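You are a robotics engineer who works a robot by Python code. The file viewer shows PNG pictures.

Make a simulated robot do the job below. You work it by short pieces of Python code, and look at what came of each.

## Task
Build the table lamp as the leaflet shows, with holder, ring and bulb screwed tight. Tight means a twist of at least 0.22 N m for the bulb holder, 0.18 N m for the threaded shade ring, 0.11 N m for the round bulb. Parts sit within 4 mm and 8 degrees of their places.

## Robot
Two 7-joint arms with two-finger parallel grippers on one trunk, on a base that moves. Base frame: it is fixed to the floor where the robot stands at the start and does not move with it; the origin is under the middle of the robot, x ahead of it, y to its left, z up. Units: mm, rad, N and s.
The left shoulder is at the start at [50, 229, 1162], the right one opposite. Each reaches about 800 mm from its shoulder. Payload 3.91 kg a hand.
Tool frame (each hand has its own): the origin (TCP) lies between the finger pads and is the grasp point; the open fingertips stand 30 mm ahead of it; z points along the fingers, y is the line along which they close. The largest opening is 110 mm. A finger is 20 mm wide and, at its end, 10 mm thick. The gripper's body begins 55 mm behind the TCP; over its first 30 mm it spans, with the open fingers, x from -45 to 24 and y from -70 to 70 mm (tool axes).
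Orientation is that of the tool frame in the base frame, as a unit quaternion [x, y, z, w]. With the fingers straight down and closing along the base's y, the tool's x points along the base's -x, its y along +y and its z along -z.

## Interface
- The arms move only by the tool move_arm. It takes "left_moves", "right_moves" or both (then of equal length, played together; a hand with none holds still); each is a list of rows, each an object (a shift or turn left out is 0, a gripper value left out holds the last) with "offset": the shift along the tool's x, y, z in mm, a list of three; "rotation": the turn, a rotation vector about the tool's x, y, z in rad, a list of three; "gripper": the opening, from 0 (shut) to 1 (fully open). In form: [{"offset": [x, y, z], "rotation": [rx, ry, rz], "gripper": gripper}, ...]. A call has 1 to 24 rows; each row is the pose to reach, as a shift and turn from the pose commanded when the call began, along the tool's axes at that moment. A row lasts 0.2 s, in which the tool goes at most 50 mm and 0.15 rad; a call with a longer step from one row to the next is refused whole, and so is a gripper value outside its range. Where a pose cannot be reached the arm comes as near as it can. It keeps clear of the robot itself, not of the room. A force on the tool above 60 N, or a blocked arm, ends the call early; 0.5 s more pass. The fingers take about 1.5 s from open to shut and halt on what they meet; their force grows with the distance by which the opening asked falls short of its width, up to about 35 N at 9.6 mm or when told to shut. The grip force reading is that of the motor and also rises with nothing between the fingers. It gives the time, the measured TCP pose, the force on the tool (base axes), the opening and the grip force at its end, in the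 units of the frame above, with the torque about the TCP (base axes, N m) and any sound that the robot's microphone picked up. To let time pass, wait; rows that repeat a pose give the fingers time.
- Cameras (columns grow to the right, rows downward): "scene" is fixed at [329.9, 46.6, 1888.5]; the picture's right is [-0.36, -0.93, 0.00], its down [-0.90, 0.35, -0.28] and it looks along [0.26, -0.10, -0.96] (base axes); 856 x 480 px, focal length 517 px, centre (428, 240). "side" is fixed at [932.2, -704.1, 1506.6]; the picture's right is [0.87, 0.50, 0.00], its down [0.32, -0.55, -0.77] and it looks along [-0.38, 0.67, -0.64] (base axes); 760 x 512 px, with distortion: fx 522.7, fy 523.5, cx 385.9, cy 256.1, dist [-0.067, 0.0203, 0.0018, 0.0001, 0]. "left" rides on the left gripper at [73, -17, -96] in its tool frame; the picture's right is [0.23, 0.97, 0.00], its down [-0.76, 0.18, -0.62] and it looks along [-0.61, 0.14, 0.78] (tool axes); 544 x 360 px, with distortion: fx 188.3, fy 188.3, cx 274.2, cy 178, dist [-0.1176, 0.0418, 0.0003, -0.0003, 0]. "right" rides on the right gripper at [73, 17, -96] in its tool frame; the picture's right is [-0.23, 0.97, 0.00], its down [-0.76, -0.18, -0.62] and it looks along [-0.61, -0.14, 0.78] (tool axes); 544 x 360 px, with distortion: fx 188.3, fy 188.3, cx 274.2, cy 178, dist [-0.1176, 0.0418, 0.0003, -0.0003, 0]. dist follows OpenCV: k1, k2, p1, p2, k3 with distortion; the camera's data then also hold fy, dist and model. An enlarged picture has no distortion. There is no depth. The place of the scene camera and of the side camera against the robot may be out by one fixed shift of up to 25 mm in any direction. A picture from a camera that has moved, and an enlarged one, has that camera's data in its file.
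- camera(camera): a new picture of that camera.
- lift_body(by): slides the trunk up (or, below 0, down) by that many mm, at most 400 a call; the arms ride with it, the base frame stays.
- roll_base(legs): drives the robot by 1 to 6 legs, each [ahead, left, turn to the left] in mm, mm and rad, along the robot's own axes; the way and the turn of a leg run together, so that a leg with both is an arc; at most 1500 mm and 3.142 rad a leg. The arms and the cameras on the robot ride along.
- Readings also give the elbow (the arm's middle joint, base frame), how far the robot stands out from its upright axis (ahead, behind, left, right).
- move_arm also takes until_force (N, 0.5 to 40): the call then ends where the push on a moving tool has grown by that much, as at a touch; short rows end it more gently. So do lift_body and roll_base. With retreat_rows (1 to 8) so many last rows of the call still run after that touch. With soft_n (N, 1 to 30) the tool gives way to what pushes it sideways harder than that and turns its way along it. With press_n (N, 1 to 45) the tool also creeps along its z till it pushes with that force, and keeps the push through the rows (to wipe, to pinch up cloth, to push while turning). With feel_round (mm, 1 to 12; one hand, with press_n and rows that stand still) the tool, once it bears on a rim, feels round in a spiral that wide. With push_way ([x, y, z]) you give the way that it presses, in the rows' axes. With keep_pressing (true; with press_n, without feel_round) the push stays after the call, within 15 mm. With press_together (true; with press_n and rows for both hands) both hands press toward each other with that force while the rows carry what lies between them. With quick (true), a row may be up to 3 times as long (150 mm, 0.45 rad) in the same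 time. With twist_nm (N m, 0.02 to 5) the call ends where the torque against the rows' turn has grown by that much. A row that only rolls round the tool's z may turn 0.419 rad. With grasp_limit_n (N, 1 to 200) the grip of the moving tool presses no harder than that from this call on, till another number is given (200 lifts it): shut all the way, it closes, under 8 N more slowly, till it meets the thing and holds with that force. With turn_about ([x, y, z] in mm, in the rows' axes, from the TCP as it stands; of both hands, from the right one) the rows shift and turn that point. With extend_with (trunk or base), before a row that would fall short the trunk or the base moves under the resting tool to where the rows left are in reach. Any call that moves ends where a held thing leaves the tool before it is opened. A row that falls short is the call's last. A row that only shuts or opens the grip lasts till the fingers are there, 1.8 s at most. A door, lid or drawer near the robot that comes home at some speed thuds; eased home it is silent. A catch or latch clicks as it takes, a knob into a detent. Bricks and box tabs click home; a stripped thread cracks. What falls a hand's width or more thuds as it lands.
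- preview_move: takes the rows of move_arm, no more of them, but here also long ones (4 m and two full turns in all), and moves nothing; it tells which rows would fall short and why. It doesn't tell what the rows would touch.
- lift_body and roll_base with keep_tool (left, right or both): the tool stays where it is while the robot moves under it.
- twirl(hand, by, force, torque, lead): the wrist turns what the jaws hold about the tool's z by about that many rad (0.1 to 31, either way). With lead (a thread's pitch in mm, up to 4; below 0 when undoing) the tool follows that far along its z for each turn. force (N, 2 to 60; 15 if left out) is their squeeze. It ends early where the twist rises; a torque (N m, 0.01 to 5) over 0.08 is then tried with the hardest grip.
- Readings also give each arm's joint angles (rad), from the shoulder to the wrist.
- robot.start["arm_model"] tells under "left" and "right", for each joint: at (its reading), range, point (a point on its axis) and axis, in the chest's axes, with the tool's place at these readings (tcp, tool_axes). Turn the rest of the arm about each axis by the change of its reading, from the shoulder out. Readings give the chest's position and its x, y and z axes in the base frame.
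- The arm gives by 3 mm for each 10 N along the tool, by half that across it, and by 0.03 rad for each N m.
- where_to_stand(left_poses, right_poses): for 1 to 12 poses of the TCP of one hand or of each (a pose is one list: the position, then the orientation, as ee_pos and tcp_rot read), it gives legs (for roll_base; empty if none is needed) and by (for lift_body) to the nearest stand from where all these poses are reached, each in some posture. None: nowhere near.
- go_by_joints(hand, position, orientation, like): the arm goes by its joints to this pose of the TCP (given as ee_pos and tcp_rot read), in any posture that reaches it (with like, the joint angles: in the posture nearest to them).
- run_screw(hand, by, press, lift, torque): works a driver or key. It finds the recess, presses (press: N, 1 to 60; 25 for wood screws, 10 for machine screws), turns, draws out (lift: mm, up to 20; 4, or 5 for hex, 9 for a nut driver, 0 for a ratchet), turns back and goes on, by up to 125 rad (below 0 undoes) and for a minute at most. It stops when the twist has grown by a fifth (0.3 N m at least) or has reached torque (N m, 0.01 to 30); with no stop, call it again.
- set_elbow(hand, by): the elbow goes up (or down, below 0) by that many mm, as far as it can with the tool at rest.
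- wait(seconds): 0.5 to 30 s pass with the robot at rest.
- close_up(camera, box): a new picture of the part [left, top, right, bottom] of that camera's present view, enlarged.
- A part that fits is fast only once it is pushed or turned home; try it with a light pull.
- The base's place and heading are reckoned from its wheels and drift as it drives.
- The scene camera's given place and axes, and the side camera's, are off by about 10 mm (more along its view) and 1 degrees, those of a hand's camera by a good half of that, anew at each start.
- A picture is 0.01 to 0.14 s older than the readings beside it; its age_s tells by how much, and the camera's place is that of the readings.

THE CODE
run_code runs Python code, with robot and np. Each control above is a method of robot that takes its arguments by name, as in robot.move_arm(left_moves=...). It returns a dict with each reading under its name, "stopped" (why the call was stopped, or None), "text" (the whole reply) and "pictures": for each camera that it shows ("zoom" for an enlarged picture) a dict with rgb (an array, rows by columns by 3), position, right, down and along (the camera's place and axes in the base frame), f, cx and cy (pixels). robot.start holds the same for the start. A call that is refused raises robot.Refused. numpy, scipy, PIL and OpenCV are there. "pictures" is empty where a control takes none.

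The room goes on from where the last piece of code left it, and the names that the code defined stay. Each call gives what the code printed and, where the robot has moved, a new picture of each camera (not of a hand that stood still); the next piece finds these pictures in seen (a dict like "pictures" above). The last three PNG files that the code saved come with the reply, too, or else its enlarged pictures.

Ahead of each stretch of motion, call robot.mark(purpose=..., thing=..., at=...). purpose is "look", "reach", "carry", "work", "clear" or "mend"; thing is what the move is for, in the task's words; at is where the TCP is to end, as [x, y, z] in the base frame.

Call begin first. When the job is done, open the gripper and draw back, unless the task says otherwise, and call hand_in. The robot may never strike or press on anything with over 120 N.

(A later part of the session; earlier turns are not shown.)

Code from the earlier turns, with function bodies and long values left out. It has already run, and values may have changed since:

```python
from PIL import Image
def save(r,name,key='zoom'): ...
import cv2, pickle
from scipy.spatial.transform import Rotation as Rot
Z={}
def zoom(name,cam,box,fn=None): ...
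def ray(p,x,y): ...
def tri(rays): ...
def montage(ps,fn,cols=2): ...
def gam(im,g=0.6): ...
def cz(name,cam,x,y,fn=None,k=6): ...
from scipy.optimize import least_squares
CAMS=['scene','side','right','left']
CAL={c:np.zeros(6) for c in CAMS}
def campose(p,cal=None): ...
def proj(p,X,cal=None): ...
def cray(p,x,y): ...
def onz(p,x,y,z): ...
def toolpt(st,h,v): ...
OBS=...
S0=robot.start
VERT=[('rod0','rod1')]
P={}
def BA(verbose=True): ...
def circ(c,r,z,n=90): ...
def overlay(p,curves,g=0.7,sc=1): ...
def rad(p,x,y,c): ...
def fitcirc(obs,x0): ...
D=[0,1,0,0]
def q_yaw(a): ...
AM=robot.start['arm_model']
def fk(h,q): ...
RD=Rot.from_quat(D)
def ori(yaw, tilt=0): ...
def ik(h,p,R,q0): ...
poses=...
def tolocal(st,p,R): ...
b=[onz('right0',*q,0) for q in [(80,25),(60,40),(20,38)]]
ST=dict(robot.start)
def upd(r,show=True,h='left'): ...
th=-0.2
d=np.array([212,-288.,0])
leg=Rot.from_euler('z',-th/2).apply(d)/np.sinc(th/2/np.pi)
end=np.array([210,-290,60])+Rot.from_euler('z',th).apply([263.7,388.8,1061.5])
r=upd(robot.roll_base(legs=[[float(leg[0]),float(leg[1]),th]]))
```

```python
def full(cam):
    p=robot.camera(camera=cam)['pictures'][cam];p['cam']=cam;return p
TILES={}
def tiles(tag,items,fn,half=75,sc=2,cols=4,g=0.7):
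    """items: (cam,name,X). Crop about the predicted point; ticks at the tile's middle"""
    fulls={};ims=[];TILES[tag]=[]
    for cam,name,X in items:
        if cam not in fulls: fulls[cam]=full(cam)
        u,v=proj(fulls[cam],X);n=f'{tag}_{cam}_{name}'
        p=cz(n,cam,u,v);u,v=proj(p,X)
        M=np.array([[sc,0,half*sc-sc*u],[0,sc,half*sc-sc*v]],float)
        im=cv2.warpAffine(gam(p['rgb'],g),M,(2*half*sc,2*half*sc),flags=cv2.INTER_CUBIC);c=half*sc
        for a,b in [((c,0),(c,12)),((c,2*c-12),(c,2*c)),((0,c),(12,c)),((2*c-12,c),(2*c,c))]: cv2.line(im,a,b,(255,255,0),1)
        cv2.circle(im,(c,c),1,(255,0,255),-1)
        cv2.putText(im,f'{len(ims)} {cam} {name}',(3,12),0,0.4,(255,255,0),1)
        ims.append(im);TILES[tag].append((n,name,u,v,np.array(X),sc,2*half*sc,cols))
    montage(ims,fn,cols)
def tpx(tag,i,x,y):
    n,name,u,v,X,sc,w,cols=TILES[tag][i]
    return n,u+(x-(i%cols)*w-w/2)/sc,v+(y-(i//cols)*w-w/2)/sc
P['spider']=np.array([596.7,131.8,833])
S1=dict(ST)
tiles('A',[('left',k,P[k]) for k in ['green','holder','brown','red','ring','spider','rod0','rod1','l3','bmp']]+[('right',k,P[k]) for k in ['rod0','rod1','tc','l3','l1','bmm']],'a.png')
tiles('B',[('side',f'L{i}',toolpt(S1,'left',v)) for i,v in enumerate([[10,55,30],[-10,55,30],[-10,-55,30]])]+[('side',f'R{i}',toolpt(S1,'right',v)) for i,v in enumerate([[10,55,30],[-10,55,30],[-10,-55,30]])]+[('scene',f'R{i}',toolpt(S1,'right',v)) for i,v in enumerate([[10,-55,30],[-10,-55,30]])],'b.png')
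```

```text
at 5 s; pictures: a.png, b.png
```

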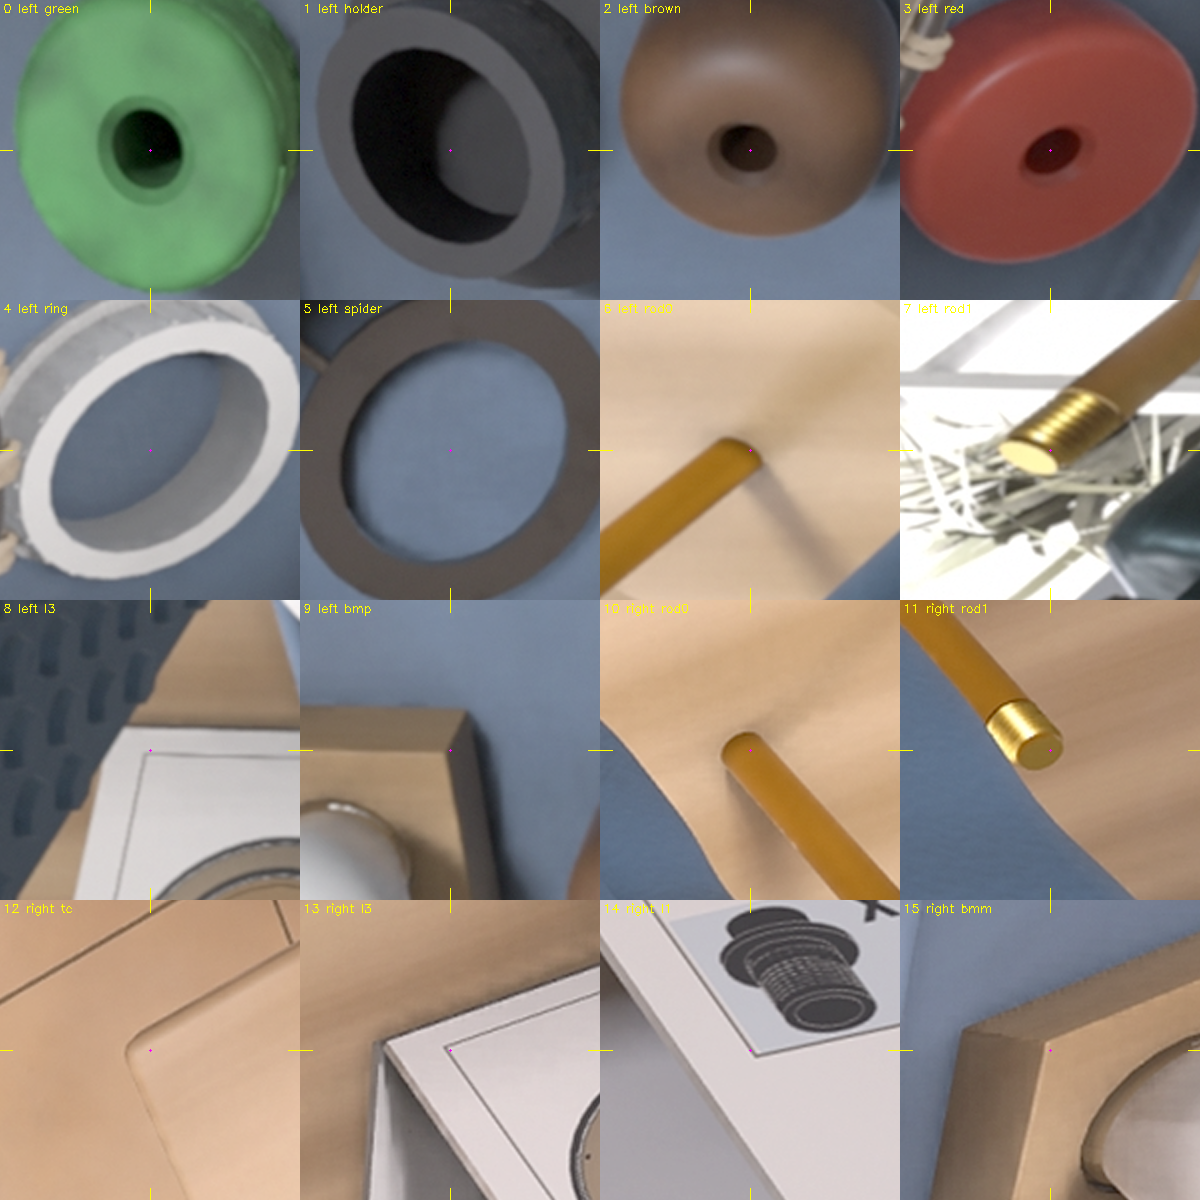

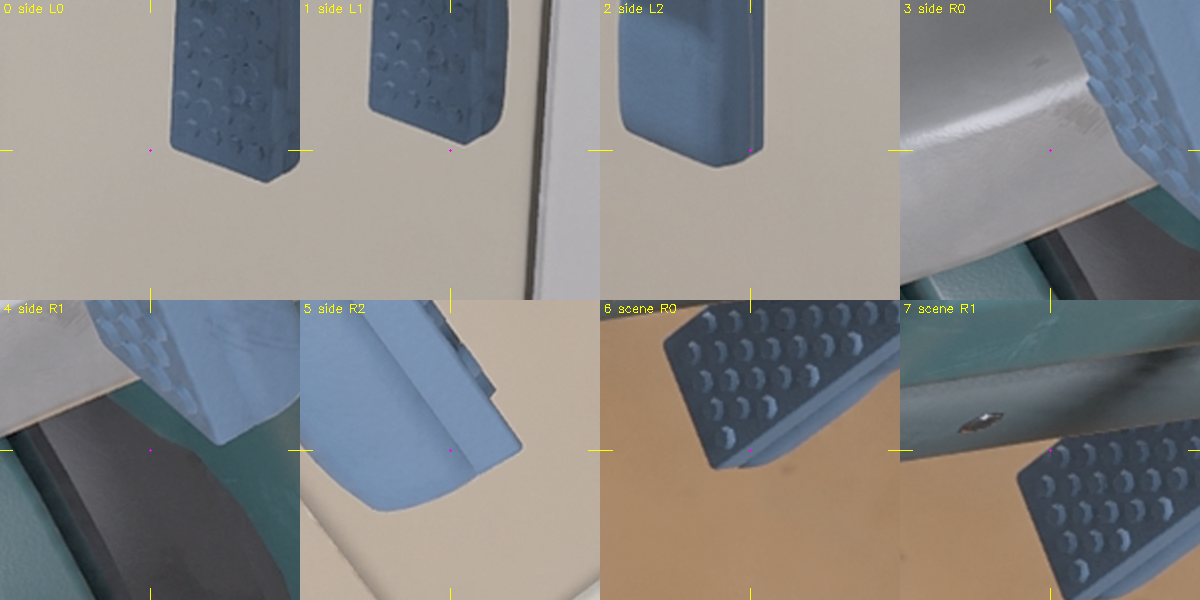

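```python
def addobs(tag,lst,s=1.5):
    for i,x,y,*ss in lst:
        n,u,v=tpx(tag,i,x,y);OBS.setdefault(TILES[tag][i][1],[]).append((n,u,v,ss[0] if ss else s))
addobs('A',[(0,146,150),(1,441,146),(2,748,150),(3,1055,153),(4,160,451),(5,454,451),(6,738,455,2.5),(7,1029,457),(8,146,754),(9,446,751),(10,744,755,2.5),(11,1039,751),(12,125,1049,3),(13,444,1047),(14,756,1056),(15,1045,1043)])
OBS['spider'].append(('sc_shc',436,242))
# finger corners: (pic,u,v,state,hand,sx,sy,sigma)
STATES={'S0':S0,'S1':S1}
FING=[('si_R',468,292,'S0','right',1,1,3),('si_R',508,304,'S0','right',-1,1,3),('si_R',284,450,'S0','right',-1,-1,3),
('si_L',406,350,'S0','left',1,1,2),('si_L',442,358,'S0','left',-1,1,2),('si_L',316,439,'S0','left',-1,-1,2),
('R0_f1',363,144,'S0','right',1,-1,5),('R0_f1',422,246,'S0','right',-1,-1,5),('R0_f2',201,117,'S0','right',1,1,5),('R0_f2',201,250,'S0','right',-1,1,8),
('L0_f1',386,95,'S0','left',1,-1,5),('L0_f1',388,232,'S0','left',-1,-1,8),('L0_f2',198,79,'S0','left',1,1,5),('L0_f2',131,189,'S0','left',-1,1,5)]
for i,x,y,h,sx,sy,s in [(0,170,146,'left',1,1,2),(1,465,146,'left',-1,1,2),(2,764,148,'left',-1,-1,2),(3,1122,150,'right',1,1,5),(4,218,447,'right',-1,1,3),(5,524,448,'right',-1,-1,3),(6,713,471,'right',1,-1,2),(7,1015,476,'right',-1,-1,2)]:
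    FING.append((*tpx('B',i,x,y),'S1',h,sx,sy,s))
for n,p in Z.items():
    if p['cam'] in('left','right'): p['st']='S1' if n.startswith('A_') else 'S0'
EXT={}
def BA(verbose=True,show=None):
    names=list(OBS)
    X0=[P[k] if k in P else tri([cray(n,x,y) for n,x,y,*_ in OBS[k]])[0] for k in names]
    hp=sorted({(Z[o[0]]['st'],Z[o[0]]['cam']) for k in names for o in OBS[k] if Z[o[0]]['cam'] in('left','right')}|{(f[3],f[4]) for f in FING})
    n0=24+3*len(names)
    x0=np.concatenate([CAL[c] for c in CAMS]+X0+[np.zeros(6+6*len(hp))])
    def unpack(x): return {c:x[6*i:6*i+6] for i,c in enumerate(CAMS)},{k:x[24+3*i:27+3*i] for i,k in enumerate(names)},x[n0:n0+3],x[n0+3:n0+6],{k:x[n0+6+6*i:n0+12+6*i] for i,k in enumerate(hp)}
    def res(x,pr=False):
        cal,pts,dr,fg,hn=unpack(x);r=[]
        T={}
        for (s,h),e in hn.items():   # reading frame -> world
            c=np.array(STATES[s][h+'_ee_pos']);R=Rot.from_rotvec(e[:3]).as_matrix();t=c-R@c+e[3:]
            if s=='S0':
                Rz=Rot.from_euler('z',dr[2]).as_matrix();R=Rz@R;t=Rz@t+[dr[0],dr[1],0]
            T[(s,h)]=(R,t)
        def pj(n,X):
            p=Z[n]
            if p['cam'] in('left','right'):
                R,t=T[(p['st'],p['cam'])];X=R.T@(X-t)
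            return proj(p,X,cal)
        for k in names:
            es=[(pj(n,pts[k])-[u,v],(s[0] if s else 1.5)) for n,u,v,*s in OBS[k]]
            for e,s in es: r+=list(e/s)
            if pr and (show is None or k in show): print(k,np.round(pts[k],1),'sd',np.round(sd[24+3*names.index(k):][:3],1),[list(np.round(e,1)) for e,s in es] if verbose else '')
        fe=[]
        for n,u,v,s,h,sx,sy,sg in FING:
            X=toolpt(STATES[s],h,[sx*(10+fg[0]),sy*(STATES[s][h+'_finger_gap']/2+fg[1]),30+fg[2]]);R,t=T[(s,h)]
            e=pj(n,R@X+t)-[u,v];r+=list(e/sg);fe.append(list(np.round(e,1)))
        if pr and verbose: print('fing',fe)
        for c in CAMS:
            fx=c in('scene','side')
            r+=list(cal[c][:3]/(0.015 if fx else 0.008));r+=list(cal[c][3:]/(18 if fx else 5))
        for a,b in VERT: r+=list((pts[a]-pts[b])[:2]/0.3)
        r+=list(dr/[10,10,.02])+list(fg/0.7)
        for k,e in hn.items(): r+=list(e[:3]/0.0012)+list(e[3:]/0.5)
        if pr: print('drift',dr,'fg',fg,{k:np.round(e*[1e3,1e3,1e3,1,1,1],1).tolist() for k,e in hn.items()})
        return np.array(r)
    s=least_squares(res,x0,loss='soft_l1',f_scale=2,x_scale='jac',max_nfev=15)
    cal,pts,dr,fg,hn=unpack(s.x);CAL.update(cal);P.update(pts);EXT.update(dr=dr,fg=fg,hn=hn)
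    sd=np.sqrt(np.diag(np.linalg.inv(s.jac.T@s.jac)))
    for i,c in enumerate(CAMS): print(c,np.round(cal[c][:3]*1e3,1),np.round(cal[c][3:],1),'sd',np.round(sd[6*i:6*i+3]*1e3,1),np.round(sd[6*i+3:6*i+6],1))
    res(s.x,True)
BA()
```

```text
scene [ 2.9 30.1 -6.1] [ 4.1 -7.7 -4.5] sd [3.1 2.5 1.4] [2.7 2.9 1.5]
side [-3.   8.2  2.4] [ -3.8  -9.4 -14.9] sd [1.2 2.  2.2] [1.6 1.3 1.2]
right [ 1.5 10.  -8.9] [ 4.2 -6.3 -4.2] sd [2.5 2.  1.7] [0.6 0.7 0.8]
left [  1.6  -1.  -10.6] [-2.4 -1.9  8.1] sd [3.3 1.9 1.6] [0.5 0.8 0.8]
tc [ 461.8 -580.8  797.1] sd [1.2 0.8 1.2] [[-0.6, 0.6], [0.1, 0.2], [-1.3, 0.3], [2.1, 0.8]]
l1 [ 939.  -201.2 1037.2] sd [0.8 0.9 1.5] [[0.2, 0.1], [0.4, -0.7], [-0.7, -0.3]]
l1b [ 954.7 -210.4 1063.6] sd [0.9 0.9 1.5] [[-0.4, -0.4], [-0.3, 0.1]]
l2 [ 948.3  210.4 1063.8] sd [0.9 1.4 1.8] [[0.2, 0.3], [0.3, -0.2]]
l3 [ 807.6 -202.7  809.4] sd [1.  0.8 1.4] [[0.4, -0.7], [0.2, 0.0], [-0.0, -1.3], [-0.2, -0.3], [0.7, 0.0]]
l3b [ 804.3 -212.1  803. ] sd [1.  0.8 1.5] [[0.4, 0.3], [0.3, -0.1]]
green [527.9 -18.8 852.1] sd [0.9 0.7 1. ] [[-1.1, -0.2], [0.3, 0.3], [-0.2, -0.2], [-0.2, 0.3], [-0.9, -0.9]]
holder [528.7 -98.1 862.4] sd [0.9 0.7 1.1] [[0.5, -0.3], [-0.5, -0.6], [0.1, -0.8], [0.6, 0.8]]
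brown [706.3 -32.5 854.1] sd [0.9 0.8 1.3] [[-0.6, 0.6], [-0.4, 0.6], [0.5, 0.2], [-0.8, 0.8]]
red [671.3 310.3 830.2] sd [1.1 1.4 1.5] [[-0.2, -0.1], [0.3, -0.5], [-0.6, -0.6]]
ring [592.  297.5 824.2] sd [1.2 1.1 1.7] [[0.3, 0.6], [1.3, 3.2], [-1.3, -1.1]]
bpp [727.9 -82.6 825.9] sd [0.9 0.8 1.4] [[-0.1, -0.1], [-0.1, 0.0]]
bmp [678.  -83.3 826.1] sd [1.1 0.8 1.8] [[-0.1, -0.1], [0.2, -0.3], [-0.2, 0.1]]
bmm [ 679.2 -133.3  825.8] sd [0.9 0.8 1.3] [[0.7, 0.5], [-0.0, 0.9], [2.2, 1.4], [0.0, -0.2]]
bpm [ 728.7 -132.5  826.1] sd [1.  1.  1.5] [[-0.2, 0.2], [0.3, 0.2]]
bmm0 [ 679.  -132.9  806.4] sd [1.  0.8 1.3] [[-0.8, -0.6], [-0.9, 0.1], [-0.2, -0.1]]
rod0 [ 754.6 -385.7  831.9] sd [0.9 0.7 1.4] [[0.9, -1.0], [0.7, -0.3], [-0.2, 0.2], [1.8, -1.0], [-1.5, -2.3]]
rod1 [ 754.6 -385.8  963.3] sd [0.8 0.6 1.2] [[1.6, 0.8], [0.8, -0.6], [0.3, -1.3], [0.3, 1.5]]
spider [593.6 130.6 836.7] sd [1.7 1.2 4.7] [[-0.1, 0.1], [-0.0, 0.1]]
fing [[0.2, -0.8], [1.3, 0.2], [2.3, -2.6], [0.2, -0.9], [0.1, -1.4], [0.3, -1.4], [1.7, -0.5], [0.8, -0.7], [-3.7, -0.1], [-3.6, -7.5], [-1.5, -1.7], [-3.3, 2.2], [5.2, 1.7], [4.5, 3.8], [-0.7, 2.2], [0.1, 1.7], [-1.2, 2.1], [-2.0, 0.3], [-1.8, -0.2], [-0.0, -0.7], [-0.7, -0.3], [-0.2, -0.7]]
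drift [-2.568 -2.022  0.001] fg [-0.308  0.674 -0.095] {('S0', 'left'): [0.4, -0.9, 0.5, 0.2, 0.1, -0.2], ('S0', 'right'): [-0.1, -0.1, 0.5, -0.2, -0.1, 0.2], ('S1', 'left'): [-0.5, 1.0, -0.2, -0.2, -0.1, 0.2], ('S1', 'right'): [0.2, 0.1, -0.4, 0.2, 0.1, -0.2]}
at 5 s; pictures: none, as the robot has not moved
```

```python
from math import comb
def pose(h='left'): return np.array(ST[h+'_ee_pos'],float),Rot.from_quat(ST[h+'_tcp_rot'])
def bez(C,t):
    C=np.array(C,float);n=len(C)-1;return sum(comb(n,i)*((1-t)**(n-i)*t**i)[:,None]*C[i] for i in range(n+1))
def plan(ctrl,R1=None,h='left',rspan=(0,1),grip=None,vmax=46,wmax=0.14,nmin=3,p0R0=None):
    p0,R0=p0R0 or pose(h);R1=R1 or R0
    t=np.linspace(0,1,600);pts=bez([p0]+list(ctrl),t)
    s=np.r_[0,np.cumsum(np.linalg.norm(np.diff(pts,axis=0),axis=1))];sf=s/s[-1] if s[-1]>1e-6 else t
    f=np.clip((sf-rspan[0])/(rspan[1]-rspan[0]),0,1);rv=(R0.inv()*R1).as_rotvec();ang=np.linalg.norm(rv)
    c=np.r_[0,np.cumsum(np.maximum(np.diff(s)/vmax,np.diff(f)*ang/wmax))]
    N=max(nmin,int(np.ceil(c[-1])))
    while True:
        w=np.minimum(1,np.minimum(np.arange(N)+0.9,N-np.arange(N)-0.3)/2.2)
        if c[-1]/w.sum()*w.max()<=1: break
        N+=1
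    tt=np.interp(np.cumsum(w)/w.sum()*c[-1],c,t);tt[-1]=1
    PP=bez([p0]+list(ctrl),tt);ff=np.interp(tt,t,f)
    rows=[]
    for p,k in zip(PP,ff):
        row={'offset':R0.inv().apply(p-p0).tolist(),'rotation':(rv*k).tolist()}
        if grip is not None: row['gripper']=float(grip)
        rows.append(row)
    return rows,PP
def go(ctrl,R1=None,h='left',kw={},dry=False,**a):
    rows,PP=plan(ctrl,R1,h,**a)
    assert len(rows)<=24,len(rows)
    pv=robot.preview_move(**{h+'_moves':rows})
    if dry: print(len(rows),np.round(PP),pv['text']);return pv
    assert pvok(pv),pv['text']
    return upd(robot.move_arm(**{h+'_moves':rows},**kw),h=h)
Rb=ori(90,30);gb=np.array([*P['brown'][:2],832.]);tb=gb-Rb.apply([0,0,18]);print(tb)
pv=go([tb+[0,0,230],tb+[0,0,62]],Rb,grip=76/110,rspan=(0,.92),dry=True);print({k:v for k,v in pv.items() if k not in('text','pictures')})
```

```text
[706.344 -23.468 847.588]
16 [[ 548.   37. 1118.]
 [ 563.   31. 1114.]
 [ 581.   25. 1107.]
 [ 598.   18. 1099.]
 [ 615.   12. 1090.]
 [ 631.    5. 1079.]
 [ 646.   -0. 1067.]
 [ 659.   -5. 1053.]
 [ 671.  -10. 1037.]
 [ 682.  -14. 1021.]
 [ 690.  -17. 1003.]
 [ 697.  -20.  984.]
 [ 701.  -22.  964.]
 [ 704.  -23.  944.]
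 [ 706.  -23.  923.]
 [ 706.  -23.  910.]] every row is in reach
{'stopped': None, 'every row is in reach': ''}
at 5 s; pictures: scene, side
```

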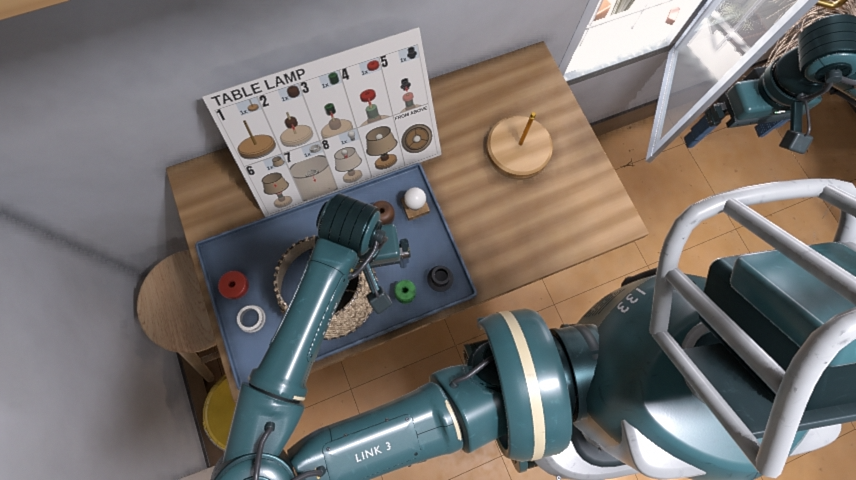

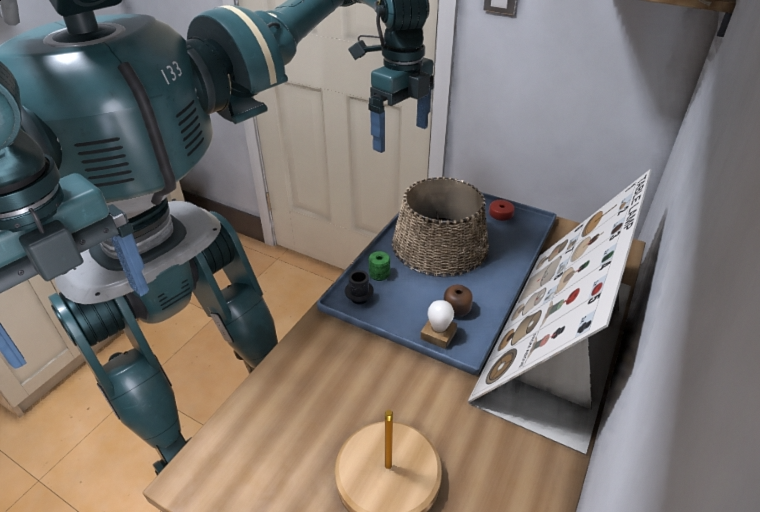

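```python
def pvok(pv): return pv['text'].startswith('every row is in reach')
def snap(tag,items,fn='a.png',**k):
    STATES[tag]=dict(ST);tiles(tag,items,fn,**k)
    for t in TILES[tag]: Z[t[0]]['st']=tag
robot.mark(purpose='reach',thing='brown piece of the lamp stem',at=tb.round().tolist())
go([tb+[0,0,230],tb+[0,0,55]],Rb,grip=76/110,rspan=(0,.92))
print(tb+[0,0,55],(pose()[1]*Rb.inv()).as_rotvec(),ST['chest position'])
def fc(sx,sy,h='left'): return toolpt(ST,h,[sx*9.7,sy*(ST[h+'_finger_gap']/2+.6),30])
snap('C',[('left',k,P[k]) for k in ['green','holder','brown','bmp','bpp','rod0','l3']]+[('side','f',fc(*s)) for s in [(1,1),(-1,1),(1,-1)]]+[('right','f',fc(*s)) for s in [(1,1),(1,-1)]])
```

```text
t 8.1 stop: None | pos [707.2, -23.3, 903.6] rot [0.683, -0.682, 0.185, 0.183] F [-0.3, 0.0, 0.3] T [-0.02, 0.02, 0.0] gap 76.0 gf 0.0 q [0.435, 1.133, -0.569, 1.587, -1.477, 1.279, -1.218]
    ["left joints allow a turn about the tool's z of: [1.745, -4.189]"]
[706.344 -23.468 902.588] [-0.003 -0.002  0.002] [208.5, -287.7, 1222.8]
at 8 s; pictures: scene, left, side, a.png
```

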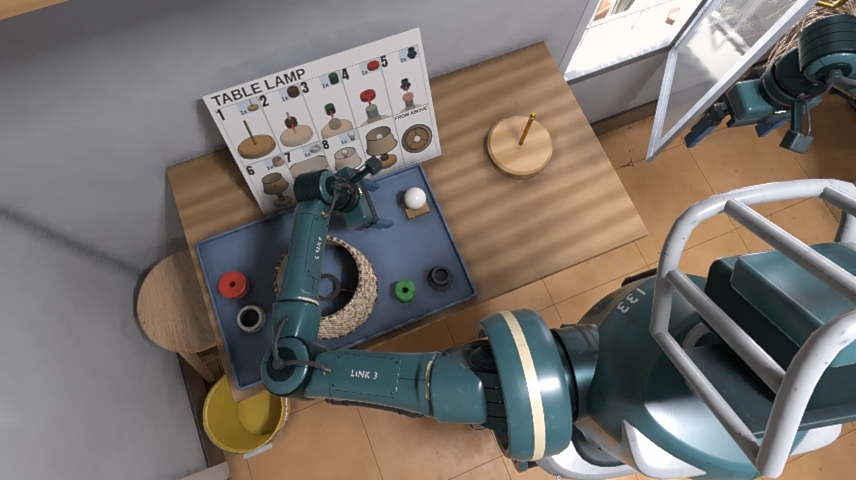

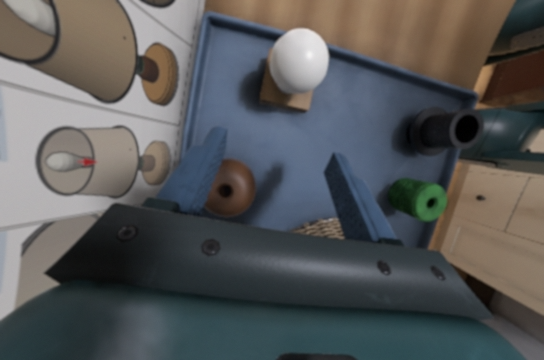

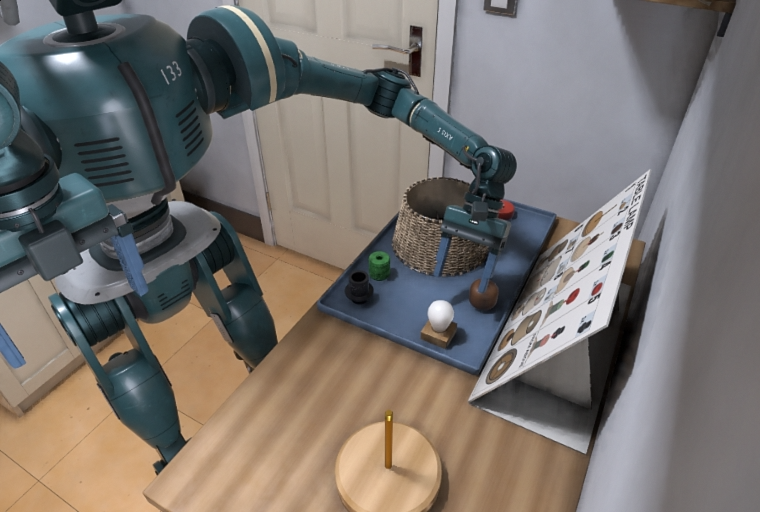

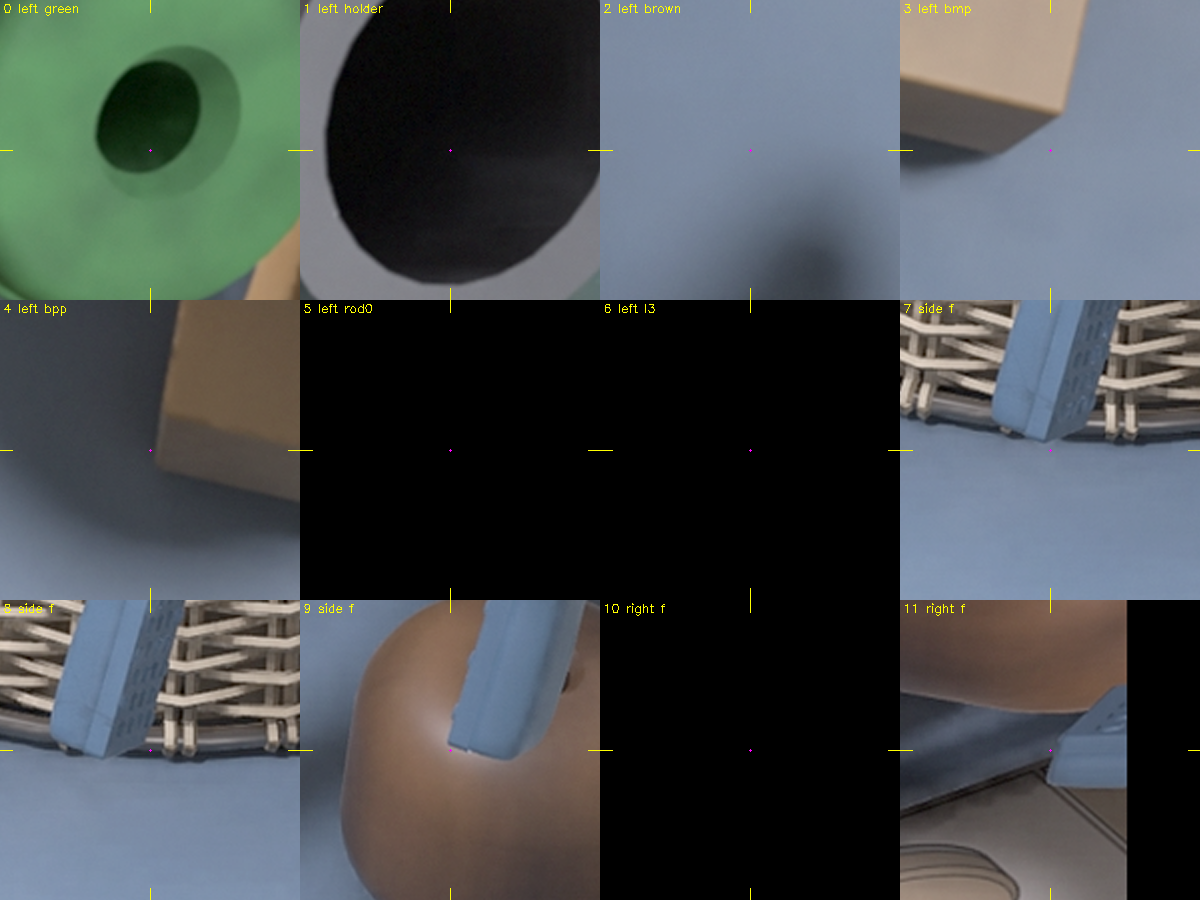

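```python
for c in ('left','side'): Z['C'+c]=dict(seen[c],cam=c,st='C')
OBS['brown_old']=OBS.pop('brown');P['brown_old']=P['brown']
P['brown']=onz('Cleft',225,190,854.1);print(P['brown'])
snap('C2',[('side',k,P[k]) for k in ['green','holder','bmm','red','rod1','brown']]+[('scene',k,P[k]) for k in ['green','ring','spider','l3']]+[('left','brown',P['brown']),('right','brown',P['brown'])])
snap('C3',[('left',k,P[k]) for k in ['holder','brown']]+[('side','brown',P['brown']),('right','brown',P['brown'])],'b.png',half=200,sc=1,cols=2)
```

```text
[741.166   2.019 854.1  ]
at 8 s; pictures: a.png, b.png
```

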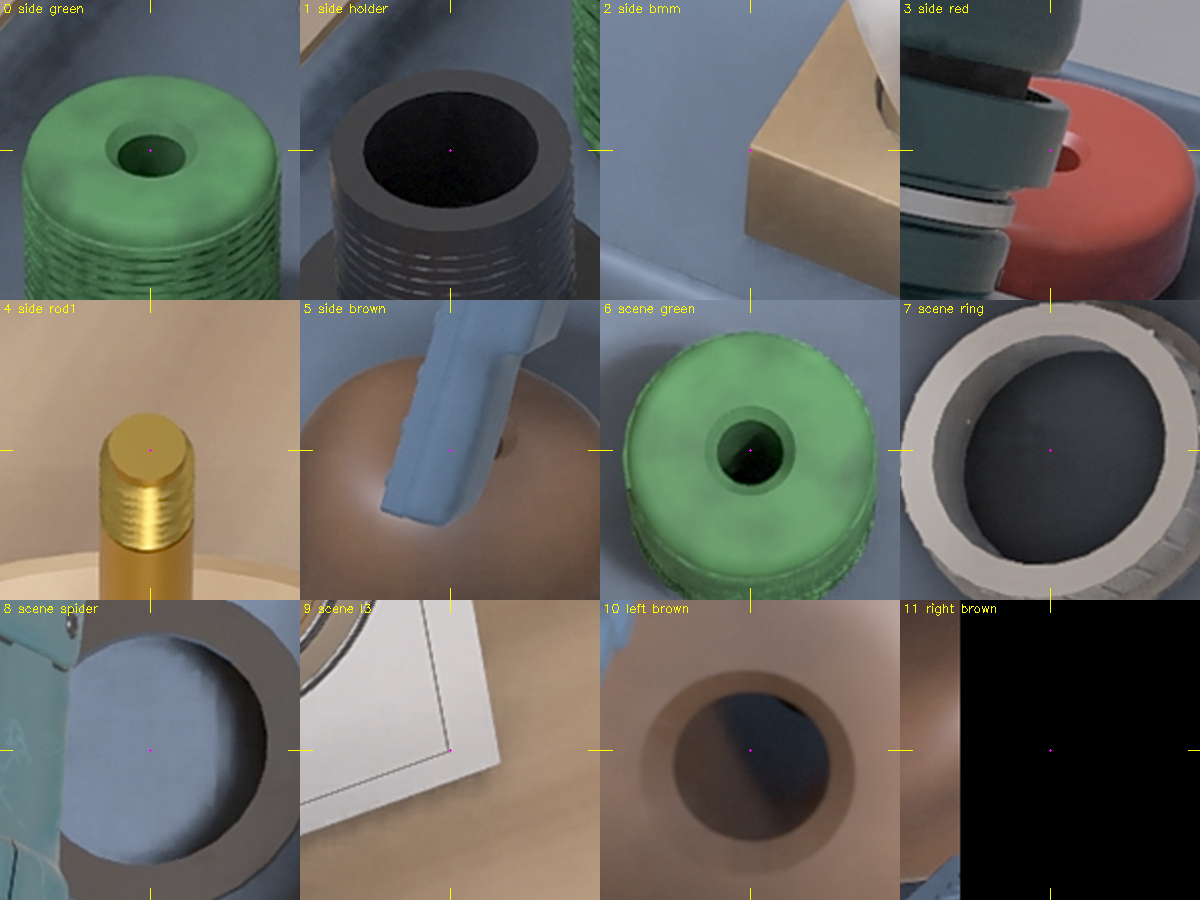

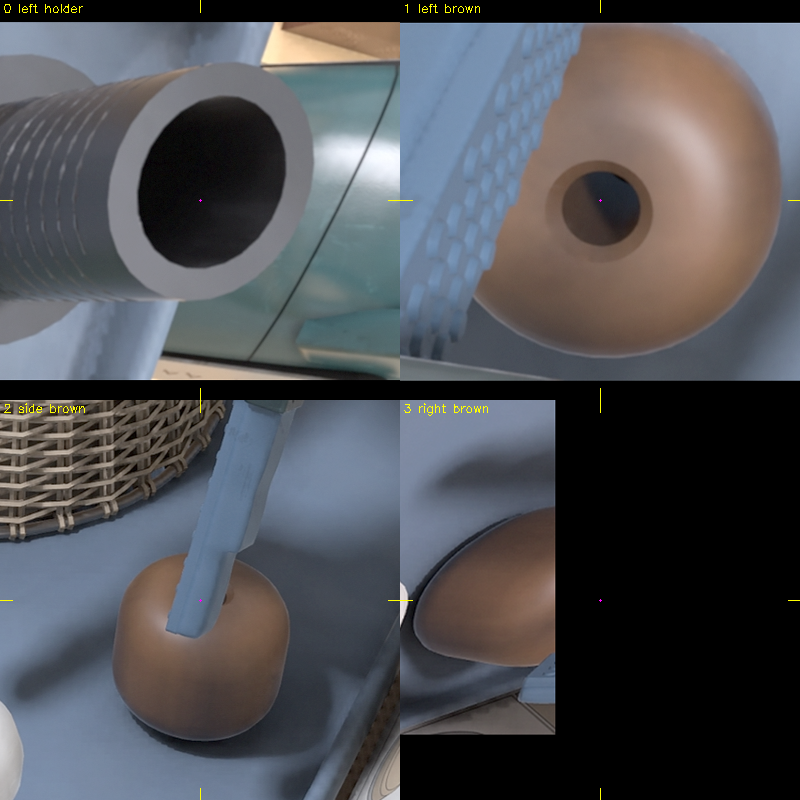

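```python
for t in ('C2','C3'):
    for x in TILES[t]: Z[x[0]]['st']='C'
addobs('C',[(0,168,122),(3,1063,113),(4,163,414,3)])
addobs('C3',[(0,211,181),(1,599,211),(2,209,594,4)])
for i,x,y,sx,sy in [(7,1047,443,1,1),(9,448,745,1,-1)]: FING.append((*tpx('C',i,x,y),'C','left',sx,sy,2))
BA(show=['green','holder','brown','red','ring','spider','rod0','rod1','bmp','bpp','bmm0'])
```

```text
scene [ 3.2 29.2 -5.3] [ 6.  -8.4 -3.4] sd [2.6 2.3 1.3] [2.6 2.7 1.5]
side [-3.4  9.7  1.4] [ -5.7 -10.3 -14.2] sd [1.  1.6 1.6] [1.4 1.2 1.2]
right [ 0.6 10.7 -8.2] [ 4.1 -6.  -4.2] sd [2.  1.8 1.6] [0.6 0.7 0.9]
left [-0.1 -1.5 -9.6] [-2.6 -1.3  7.7] sd [2.6 1.5 1.5] [0.5 0.7 0.8]
green [528.4 -20.  853.4] sd [0.6 0.6 0.9] [[-1.3, -0.0], [0.6, 0.9], [-0.1, -0.4], [-0.4, 0.4], [-1.5, -0.8], [0.0, 0.3]]
holder [529.2 -99.2 863.6] sd [0.6 0.6 0.9] [[0.4, -0.2], [-0.3, 0.4], [0.3, -0.7], [0.2, 1.0], [0.4, 0.4]]
red [671.5 308.3 832.3] sd [0.8 1.  1.3] [[-0.2, -0.1], [0.4, -0.5], [-0.6, -0.7]]
ring [592.6 295.8 825.8] sd [0.9 0.9 1.6] [[-0.1, 0.6], [0.9, 2.8], [-1.5, -1.2]]
bpp [727.8 -83.7 827.9] sd [0.6 0.6 1.1] [[0.0, 0.0], [-0.3, -0.1], [-0.8, -0.0]]
bmp [678.2 -84.5 827.8] sd [0.6 0.6 1.1] [[0.2, -0.5], [-0.0, -0.3], [-0.7, 0.1], [-0.0, 0.5]]
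bmm0 [ 679.1 -133.8  808.3] sd [0.6 0.6 1.1] [[-0.8, -0.6], [-1.0, 0.1], [-0.1, -0.1]]
rod0 [ 754.2 -386.1  833.8] sd [0.7 0.6 1.1] [[1.3, -1.0], [0.4, -0.4], [-0.5, 0.3], [2.1, -1.3], [-1.6, -2.5]]
rod1 [ 754.2 -386.2  965. ] sd [0.6 0.6 1. ] [[1.8, 0.6], [1.0, -0.8], [0.6, -1.3], [0.4, 1.5]]
spider [593.6 128.9 839.7] sd [1.5 1.1 4.7] [[-0.1, 0.2], [-0.0, 0.3]]
brown [741.4   5.1 855.1] sd [0.6 0.9 2.3] [[-0.2, 0.1], [-3.2, 0.3]]
fing [[-0.2, -0.5], [0.7, 0.5], [2.3, -2.8], [0.3, -0.9], [-0.1, -1.4], [0.7, -1.8], [2.5, -0.1], [1.4, -0.9], [-5.1, 0.4], [-4.9, -7.8], [2.8, -3.7], [0.9, -0.8], [5.0, -2.1], [4.9, -0.6], [-0.5, 2.7], [-0.0, 2.2], [-0.1, 1.7], [-2.5, 1.0], [-2.5, 0.4], [0.7, -1.3], [-0.9, -0.6], [-0.3, -0.5], [-231.3, -83.6], [4.0, 1.3]]
drift [-2.021 -3.139  0.001] fg [-0.39   0.365 -0.753] {('C', 'left'): [0.2, 0.2, -0.5, 0.2, 0.7, -0.1], ('S0', 'left'): [0.4, -0.9, 0.5, 0.3, 0.0, -0.3], ('S0', 'right'): [-0.0, -0.1, 0.4, -0.3, -0.0, 0.2], ('S1', 'left'): [-1.1, 1.3, -0.1, -0.4, -0.8, 0.2], ('S1', 'right'): [0.2, 0.1, -0.5, 0.1, 0.1, -0.1]}
at 8 s; pictures: none, as the robot has not moved
```

```python
del FING[-2]
import inspect
_t=tiles
def tiles(tag,items,fn,**k):
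    cnt={};its=[]
    for c,n,X in items:
        cnt[(c,n)]=cnt.get((c,n),0)+1
        its.append((c,n if cnt[(c,n)]==1 else n+str(cnt[(c,n)]),X))
    return _t(tag,its,fn,**k)
BA(False,show=['green','holder','brown','red','ring','spider','rod0','rod1','bmm0'])
p=zoom('rim','side',[450,260,550,380],'a.png')
for q in [(207,15),(195,80),(182,145)]: print(onz('Cleft',*q,818))
cv=[np.array([[x,y,z] for y in np.linspace(-150,100,60)]) for x,z in [(785,808),(795,818),(800,818)]]
Image.fromarray(overlay('rim',cv+[circ(P['brown'],26.7,832)])).save('a.png')
```

```text
scene [ 3.7 29.9 -5.2] [ 5.3 -8.1 -3.6] sd [2.6 2.3 1.3] [2.6 2.7 1.4]
side [-3.4  9.3  2.2] [ -5.  -10.  -14.8] sd [1.  1.6 1.5] [1.4 1.2 1.1]
right [ 0.6  9.9 -8. ] [ 4.2 -6.  -4.4] sd [2.  1.8 1.6] [0.5 0.7 0.9]
left [-0.1 -2.  -9.7] [-2.9 -1.4  7.8] sd [2.6 1.5 1.5] [0.5 0.7 0.8]
green [528.6 -20.  853.4] sd [0.6 0.6 0.9] 
holder [529.3 -99.2 863.6] sd [0.5 0.5 0.9] 
red [672.  308.3 831.9] sd [0.8 1.  1.3] 
ring [592.9 295.7 825.5] sd [0.9 0.9 1.5] 
bmm0 [ 679.4 -134.   808. ] sd [0.6 0.6 1. ] 
rod0 [ 754.5 -386.4  833.6] sd [0.7 0.6 1.1] 
rod1 [ 754.5 -386.5  964.8] sd [0.6 0.6 1. ] 
spider [594.1 128.9 838.8] sd [1.5 1.  4.6] 
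brown [741.5   5.1 854.4] sd [0.6 0.9 2.3] 
drift [-1.811 -2.849  0.001] fg [-0.342  0.592 -0.67 ] {('C', 'left'): [0.2, 0.1, -0.5, -0.1, 0.6, 0.0], ('S0', 'left'): [0.5, -0.9, 0.5, 0.3, 0.1, -0.3], ('S0', 'right'): [-0.1, -0.1, 0.5, -0.3, -0.1, 0.2], ('S1', 'left'): [-0.9, 1.1, -0.1, -0.1, -0.6, 0.1], ('S1', 'right'): [0.1, 0.0, -0.5, 0.2, -0.0, -0.1]}
[ 794.45  -154.185  818.   ]
[794.357 -91.117 818.   ]
[796.24 -25.69 818.  ]
at 8 s; pictures: a.png
```

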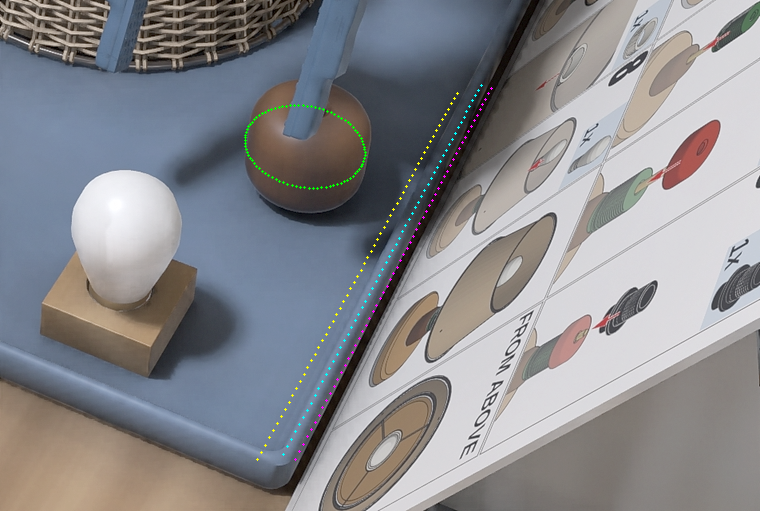

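```python
def grip(g,h='left',n=1,**kw):
    return upd(robot.move_arm(**{h+'_moves':[{'gripper':float(g)}]*n},**kw),h=h)
gb=np.array([741.8,4.8,833.6]);tb=gb-Rb.apply([0,0,18])
robot.mark(purpose='reach',thing='brown piece of the lamp stem',at=tb.round().tolist())
go([tb+[0,0,55],tb+[0,0,55],tb+[0,0,45],tb],Rb,grip=70/110,vmax=22)
print(tb,(pose()[1]*Rb.inv()).as_rotvec())
assert np.linalg.norm(ST['left_force'])<3
grip(0,grasp_limit_n=25)
snap('D',[('left','brownH',np.array([741.8,4.8,856])),('side','brownH',np.array([741.8,4.8,856]))],half=200,sc=1,cols=2)
```

```text
t 10.2 stop: None | pos [740.2, 16.2, 850.2] rot [-0.683, 0.683, -0.185, -0.183] F [0.3, -0.1, 0.0] T [0.02, 0.01, 0.0] gap 70.1 gf 0.3 q [0.504, 1.002, -0.606, 1.246, -1.503, 1.309, -1.466]
    ["left joints allow a turn about the tool's z of: [1.396, -4.363]"]
[741.8    13.8   849.188] [-0.003 -0.003  0.001]
t 11.6 stop: None | pos [740.7, 16.3, 850.2] rot [0.684, -0.682, 0.18, 0.185] F [1.0, 0.4, -0.7] T [-0.03, 0.02, 0.0] gap 53.3 gf 20.5 q [0.513, 0.998, -0.611, 1.239, -1.508, 1.318, -1.463]
    ['left_mean force: [-0.09, 0.1, 0.23]', 'right_mean force: [0.11, -0.24, -0.26]', "left joints allow a turn about the tool's z of: [1.396, -4.363]"]
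at 12 s; pictures: scene, left, side, a.png
```

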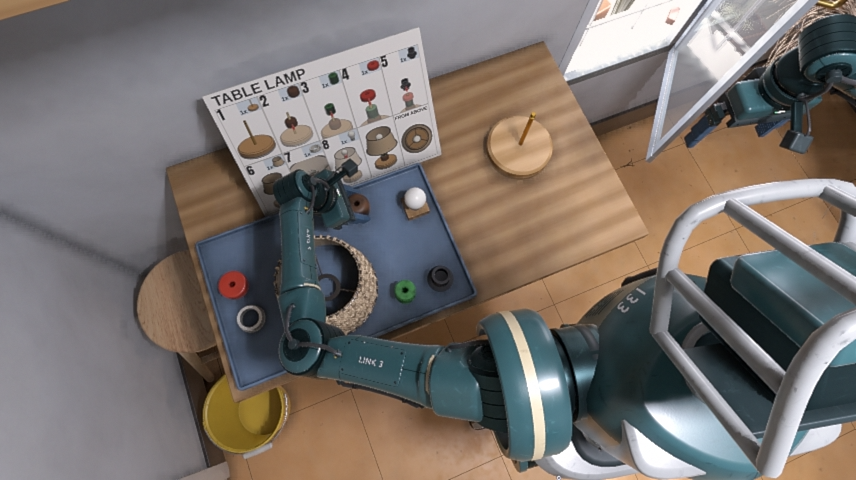

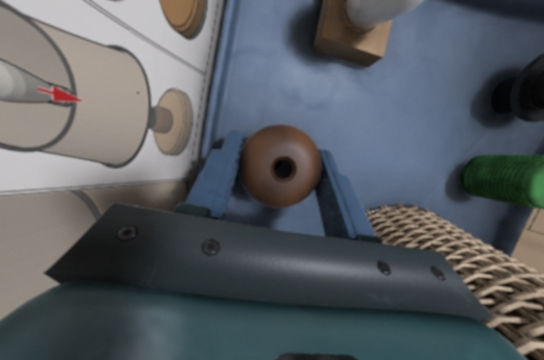

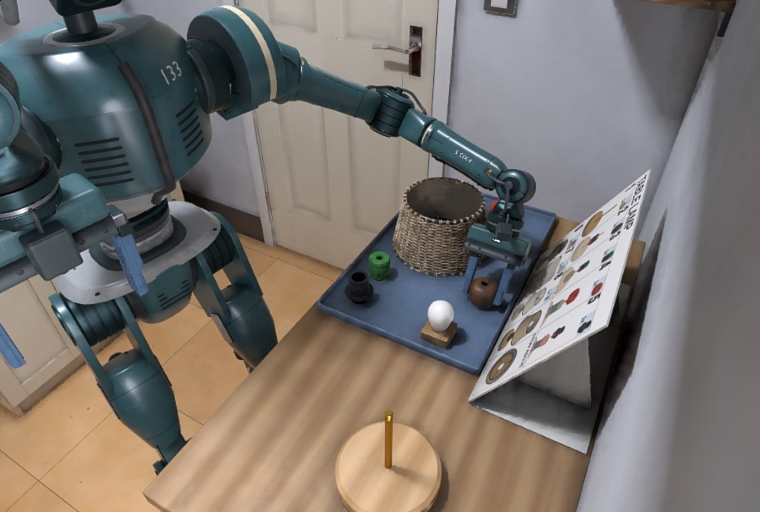

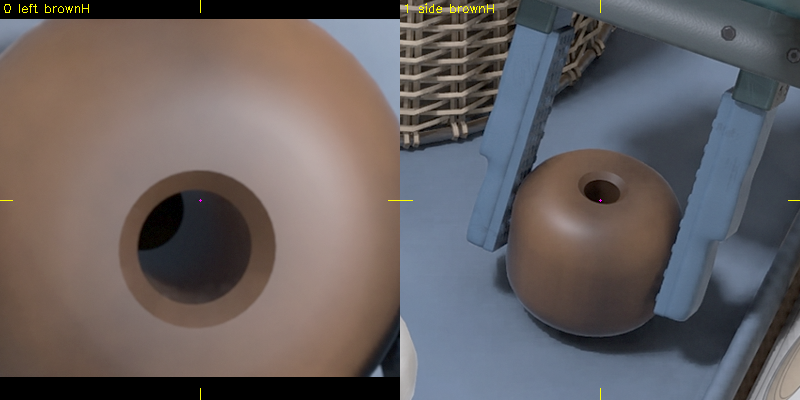

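```python
top,e=tri([cray(*tpx('D',0,197.5,248.5)),cray(*tpx('D',1,603,187.5))]);print(top,e)
t2=onz(*tpx('D',0,197.5,248.5),856);b2=onz(*tpx('D',0,143,209),810);print(t2,b2,np.degrees((t2-b2)[:2]/46))
print('r',np.linalg.norm(onz(*tpx('D',0,137.5,246.5),854)-onz(*tpx('D',0,251.5,246.5),854))/2,np.linalg.norm(onz(*tpx('D',0,119,248.5),856)-onz(*tpx('D',0,276,248.5),856))/2)
snap('D2',[('scene','brownH',t2),('side','f',fc(1,1)),('side','f',fc(1,-1)),('left','bmp',P['bmp']),('left','bpp',P['bpp']),('left','f',fc(1,1)),('left','f',fc(1,-1))],half=100,sc=2,cols=4)
print(robot.wait.__doc__)
```

```text
[741.069   9.323 857.351] [0.2010097232463091, 0.20100972324642263]
[741.015   9.45  856.   ] [740.938   9.387 810.   ] [0.097 0.079]
r 5.715731613296602 7.732787759393373
None
at 12 s; pictures: a.png
```

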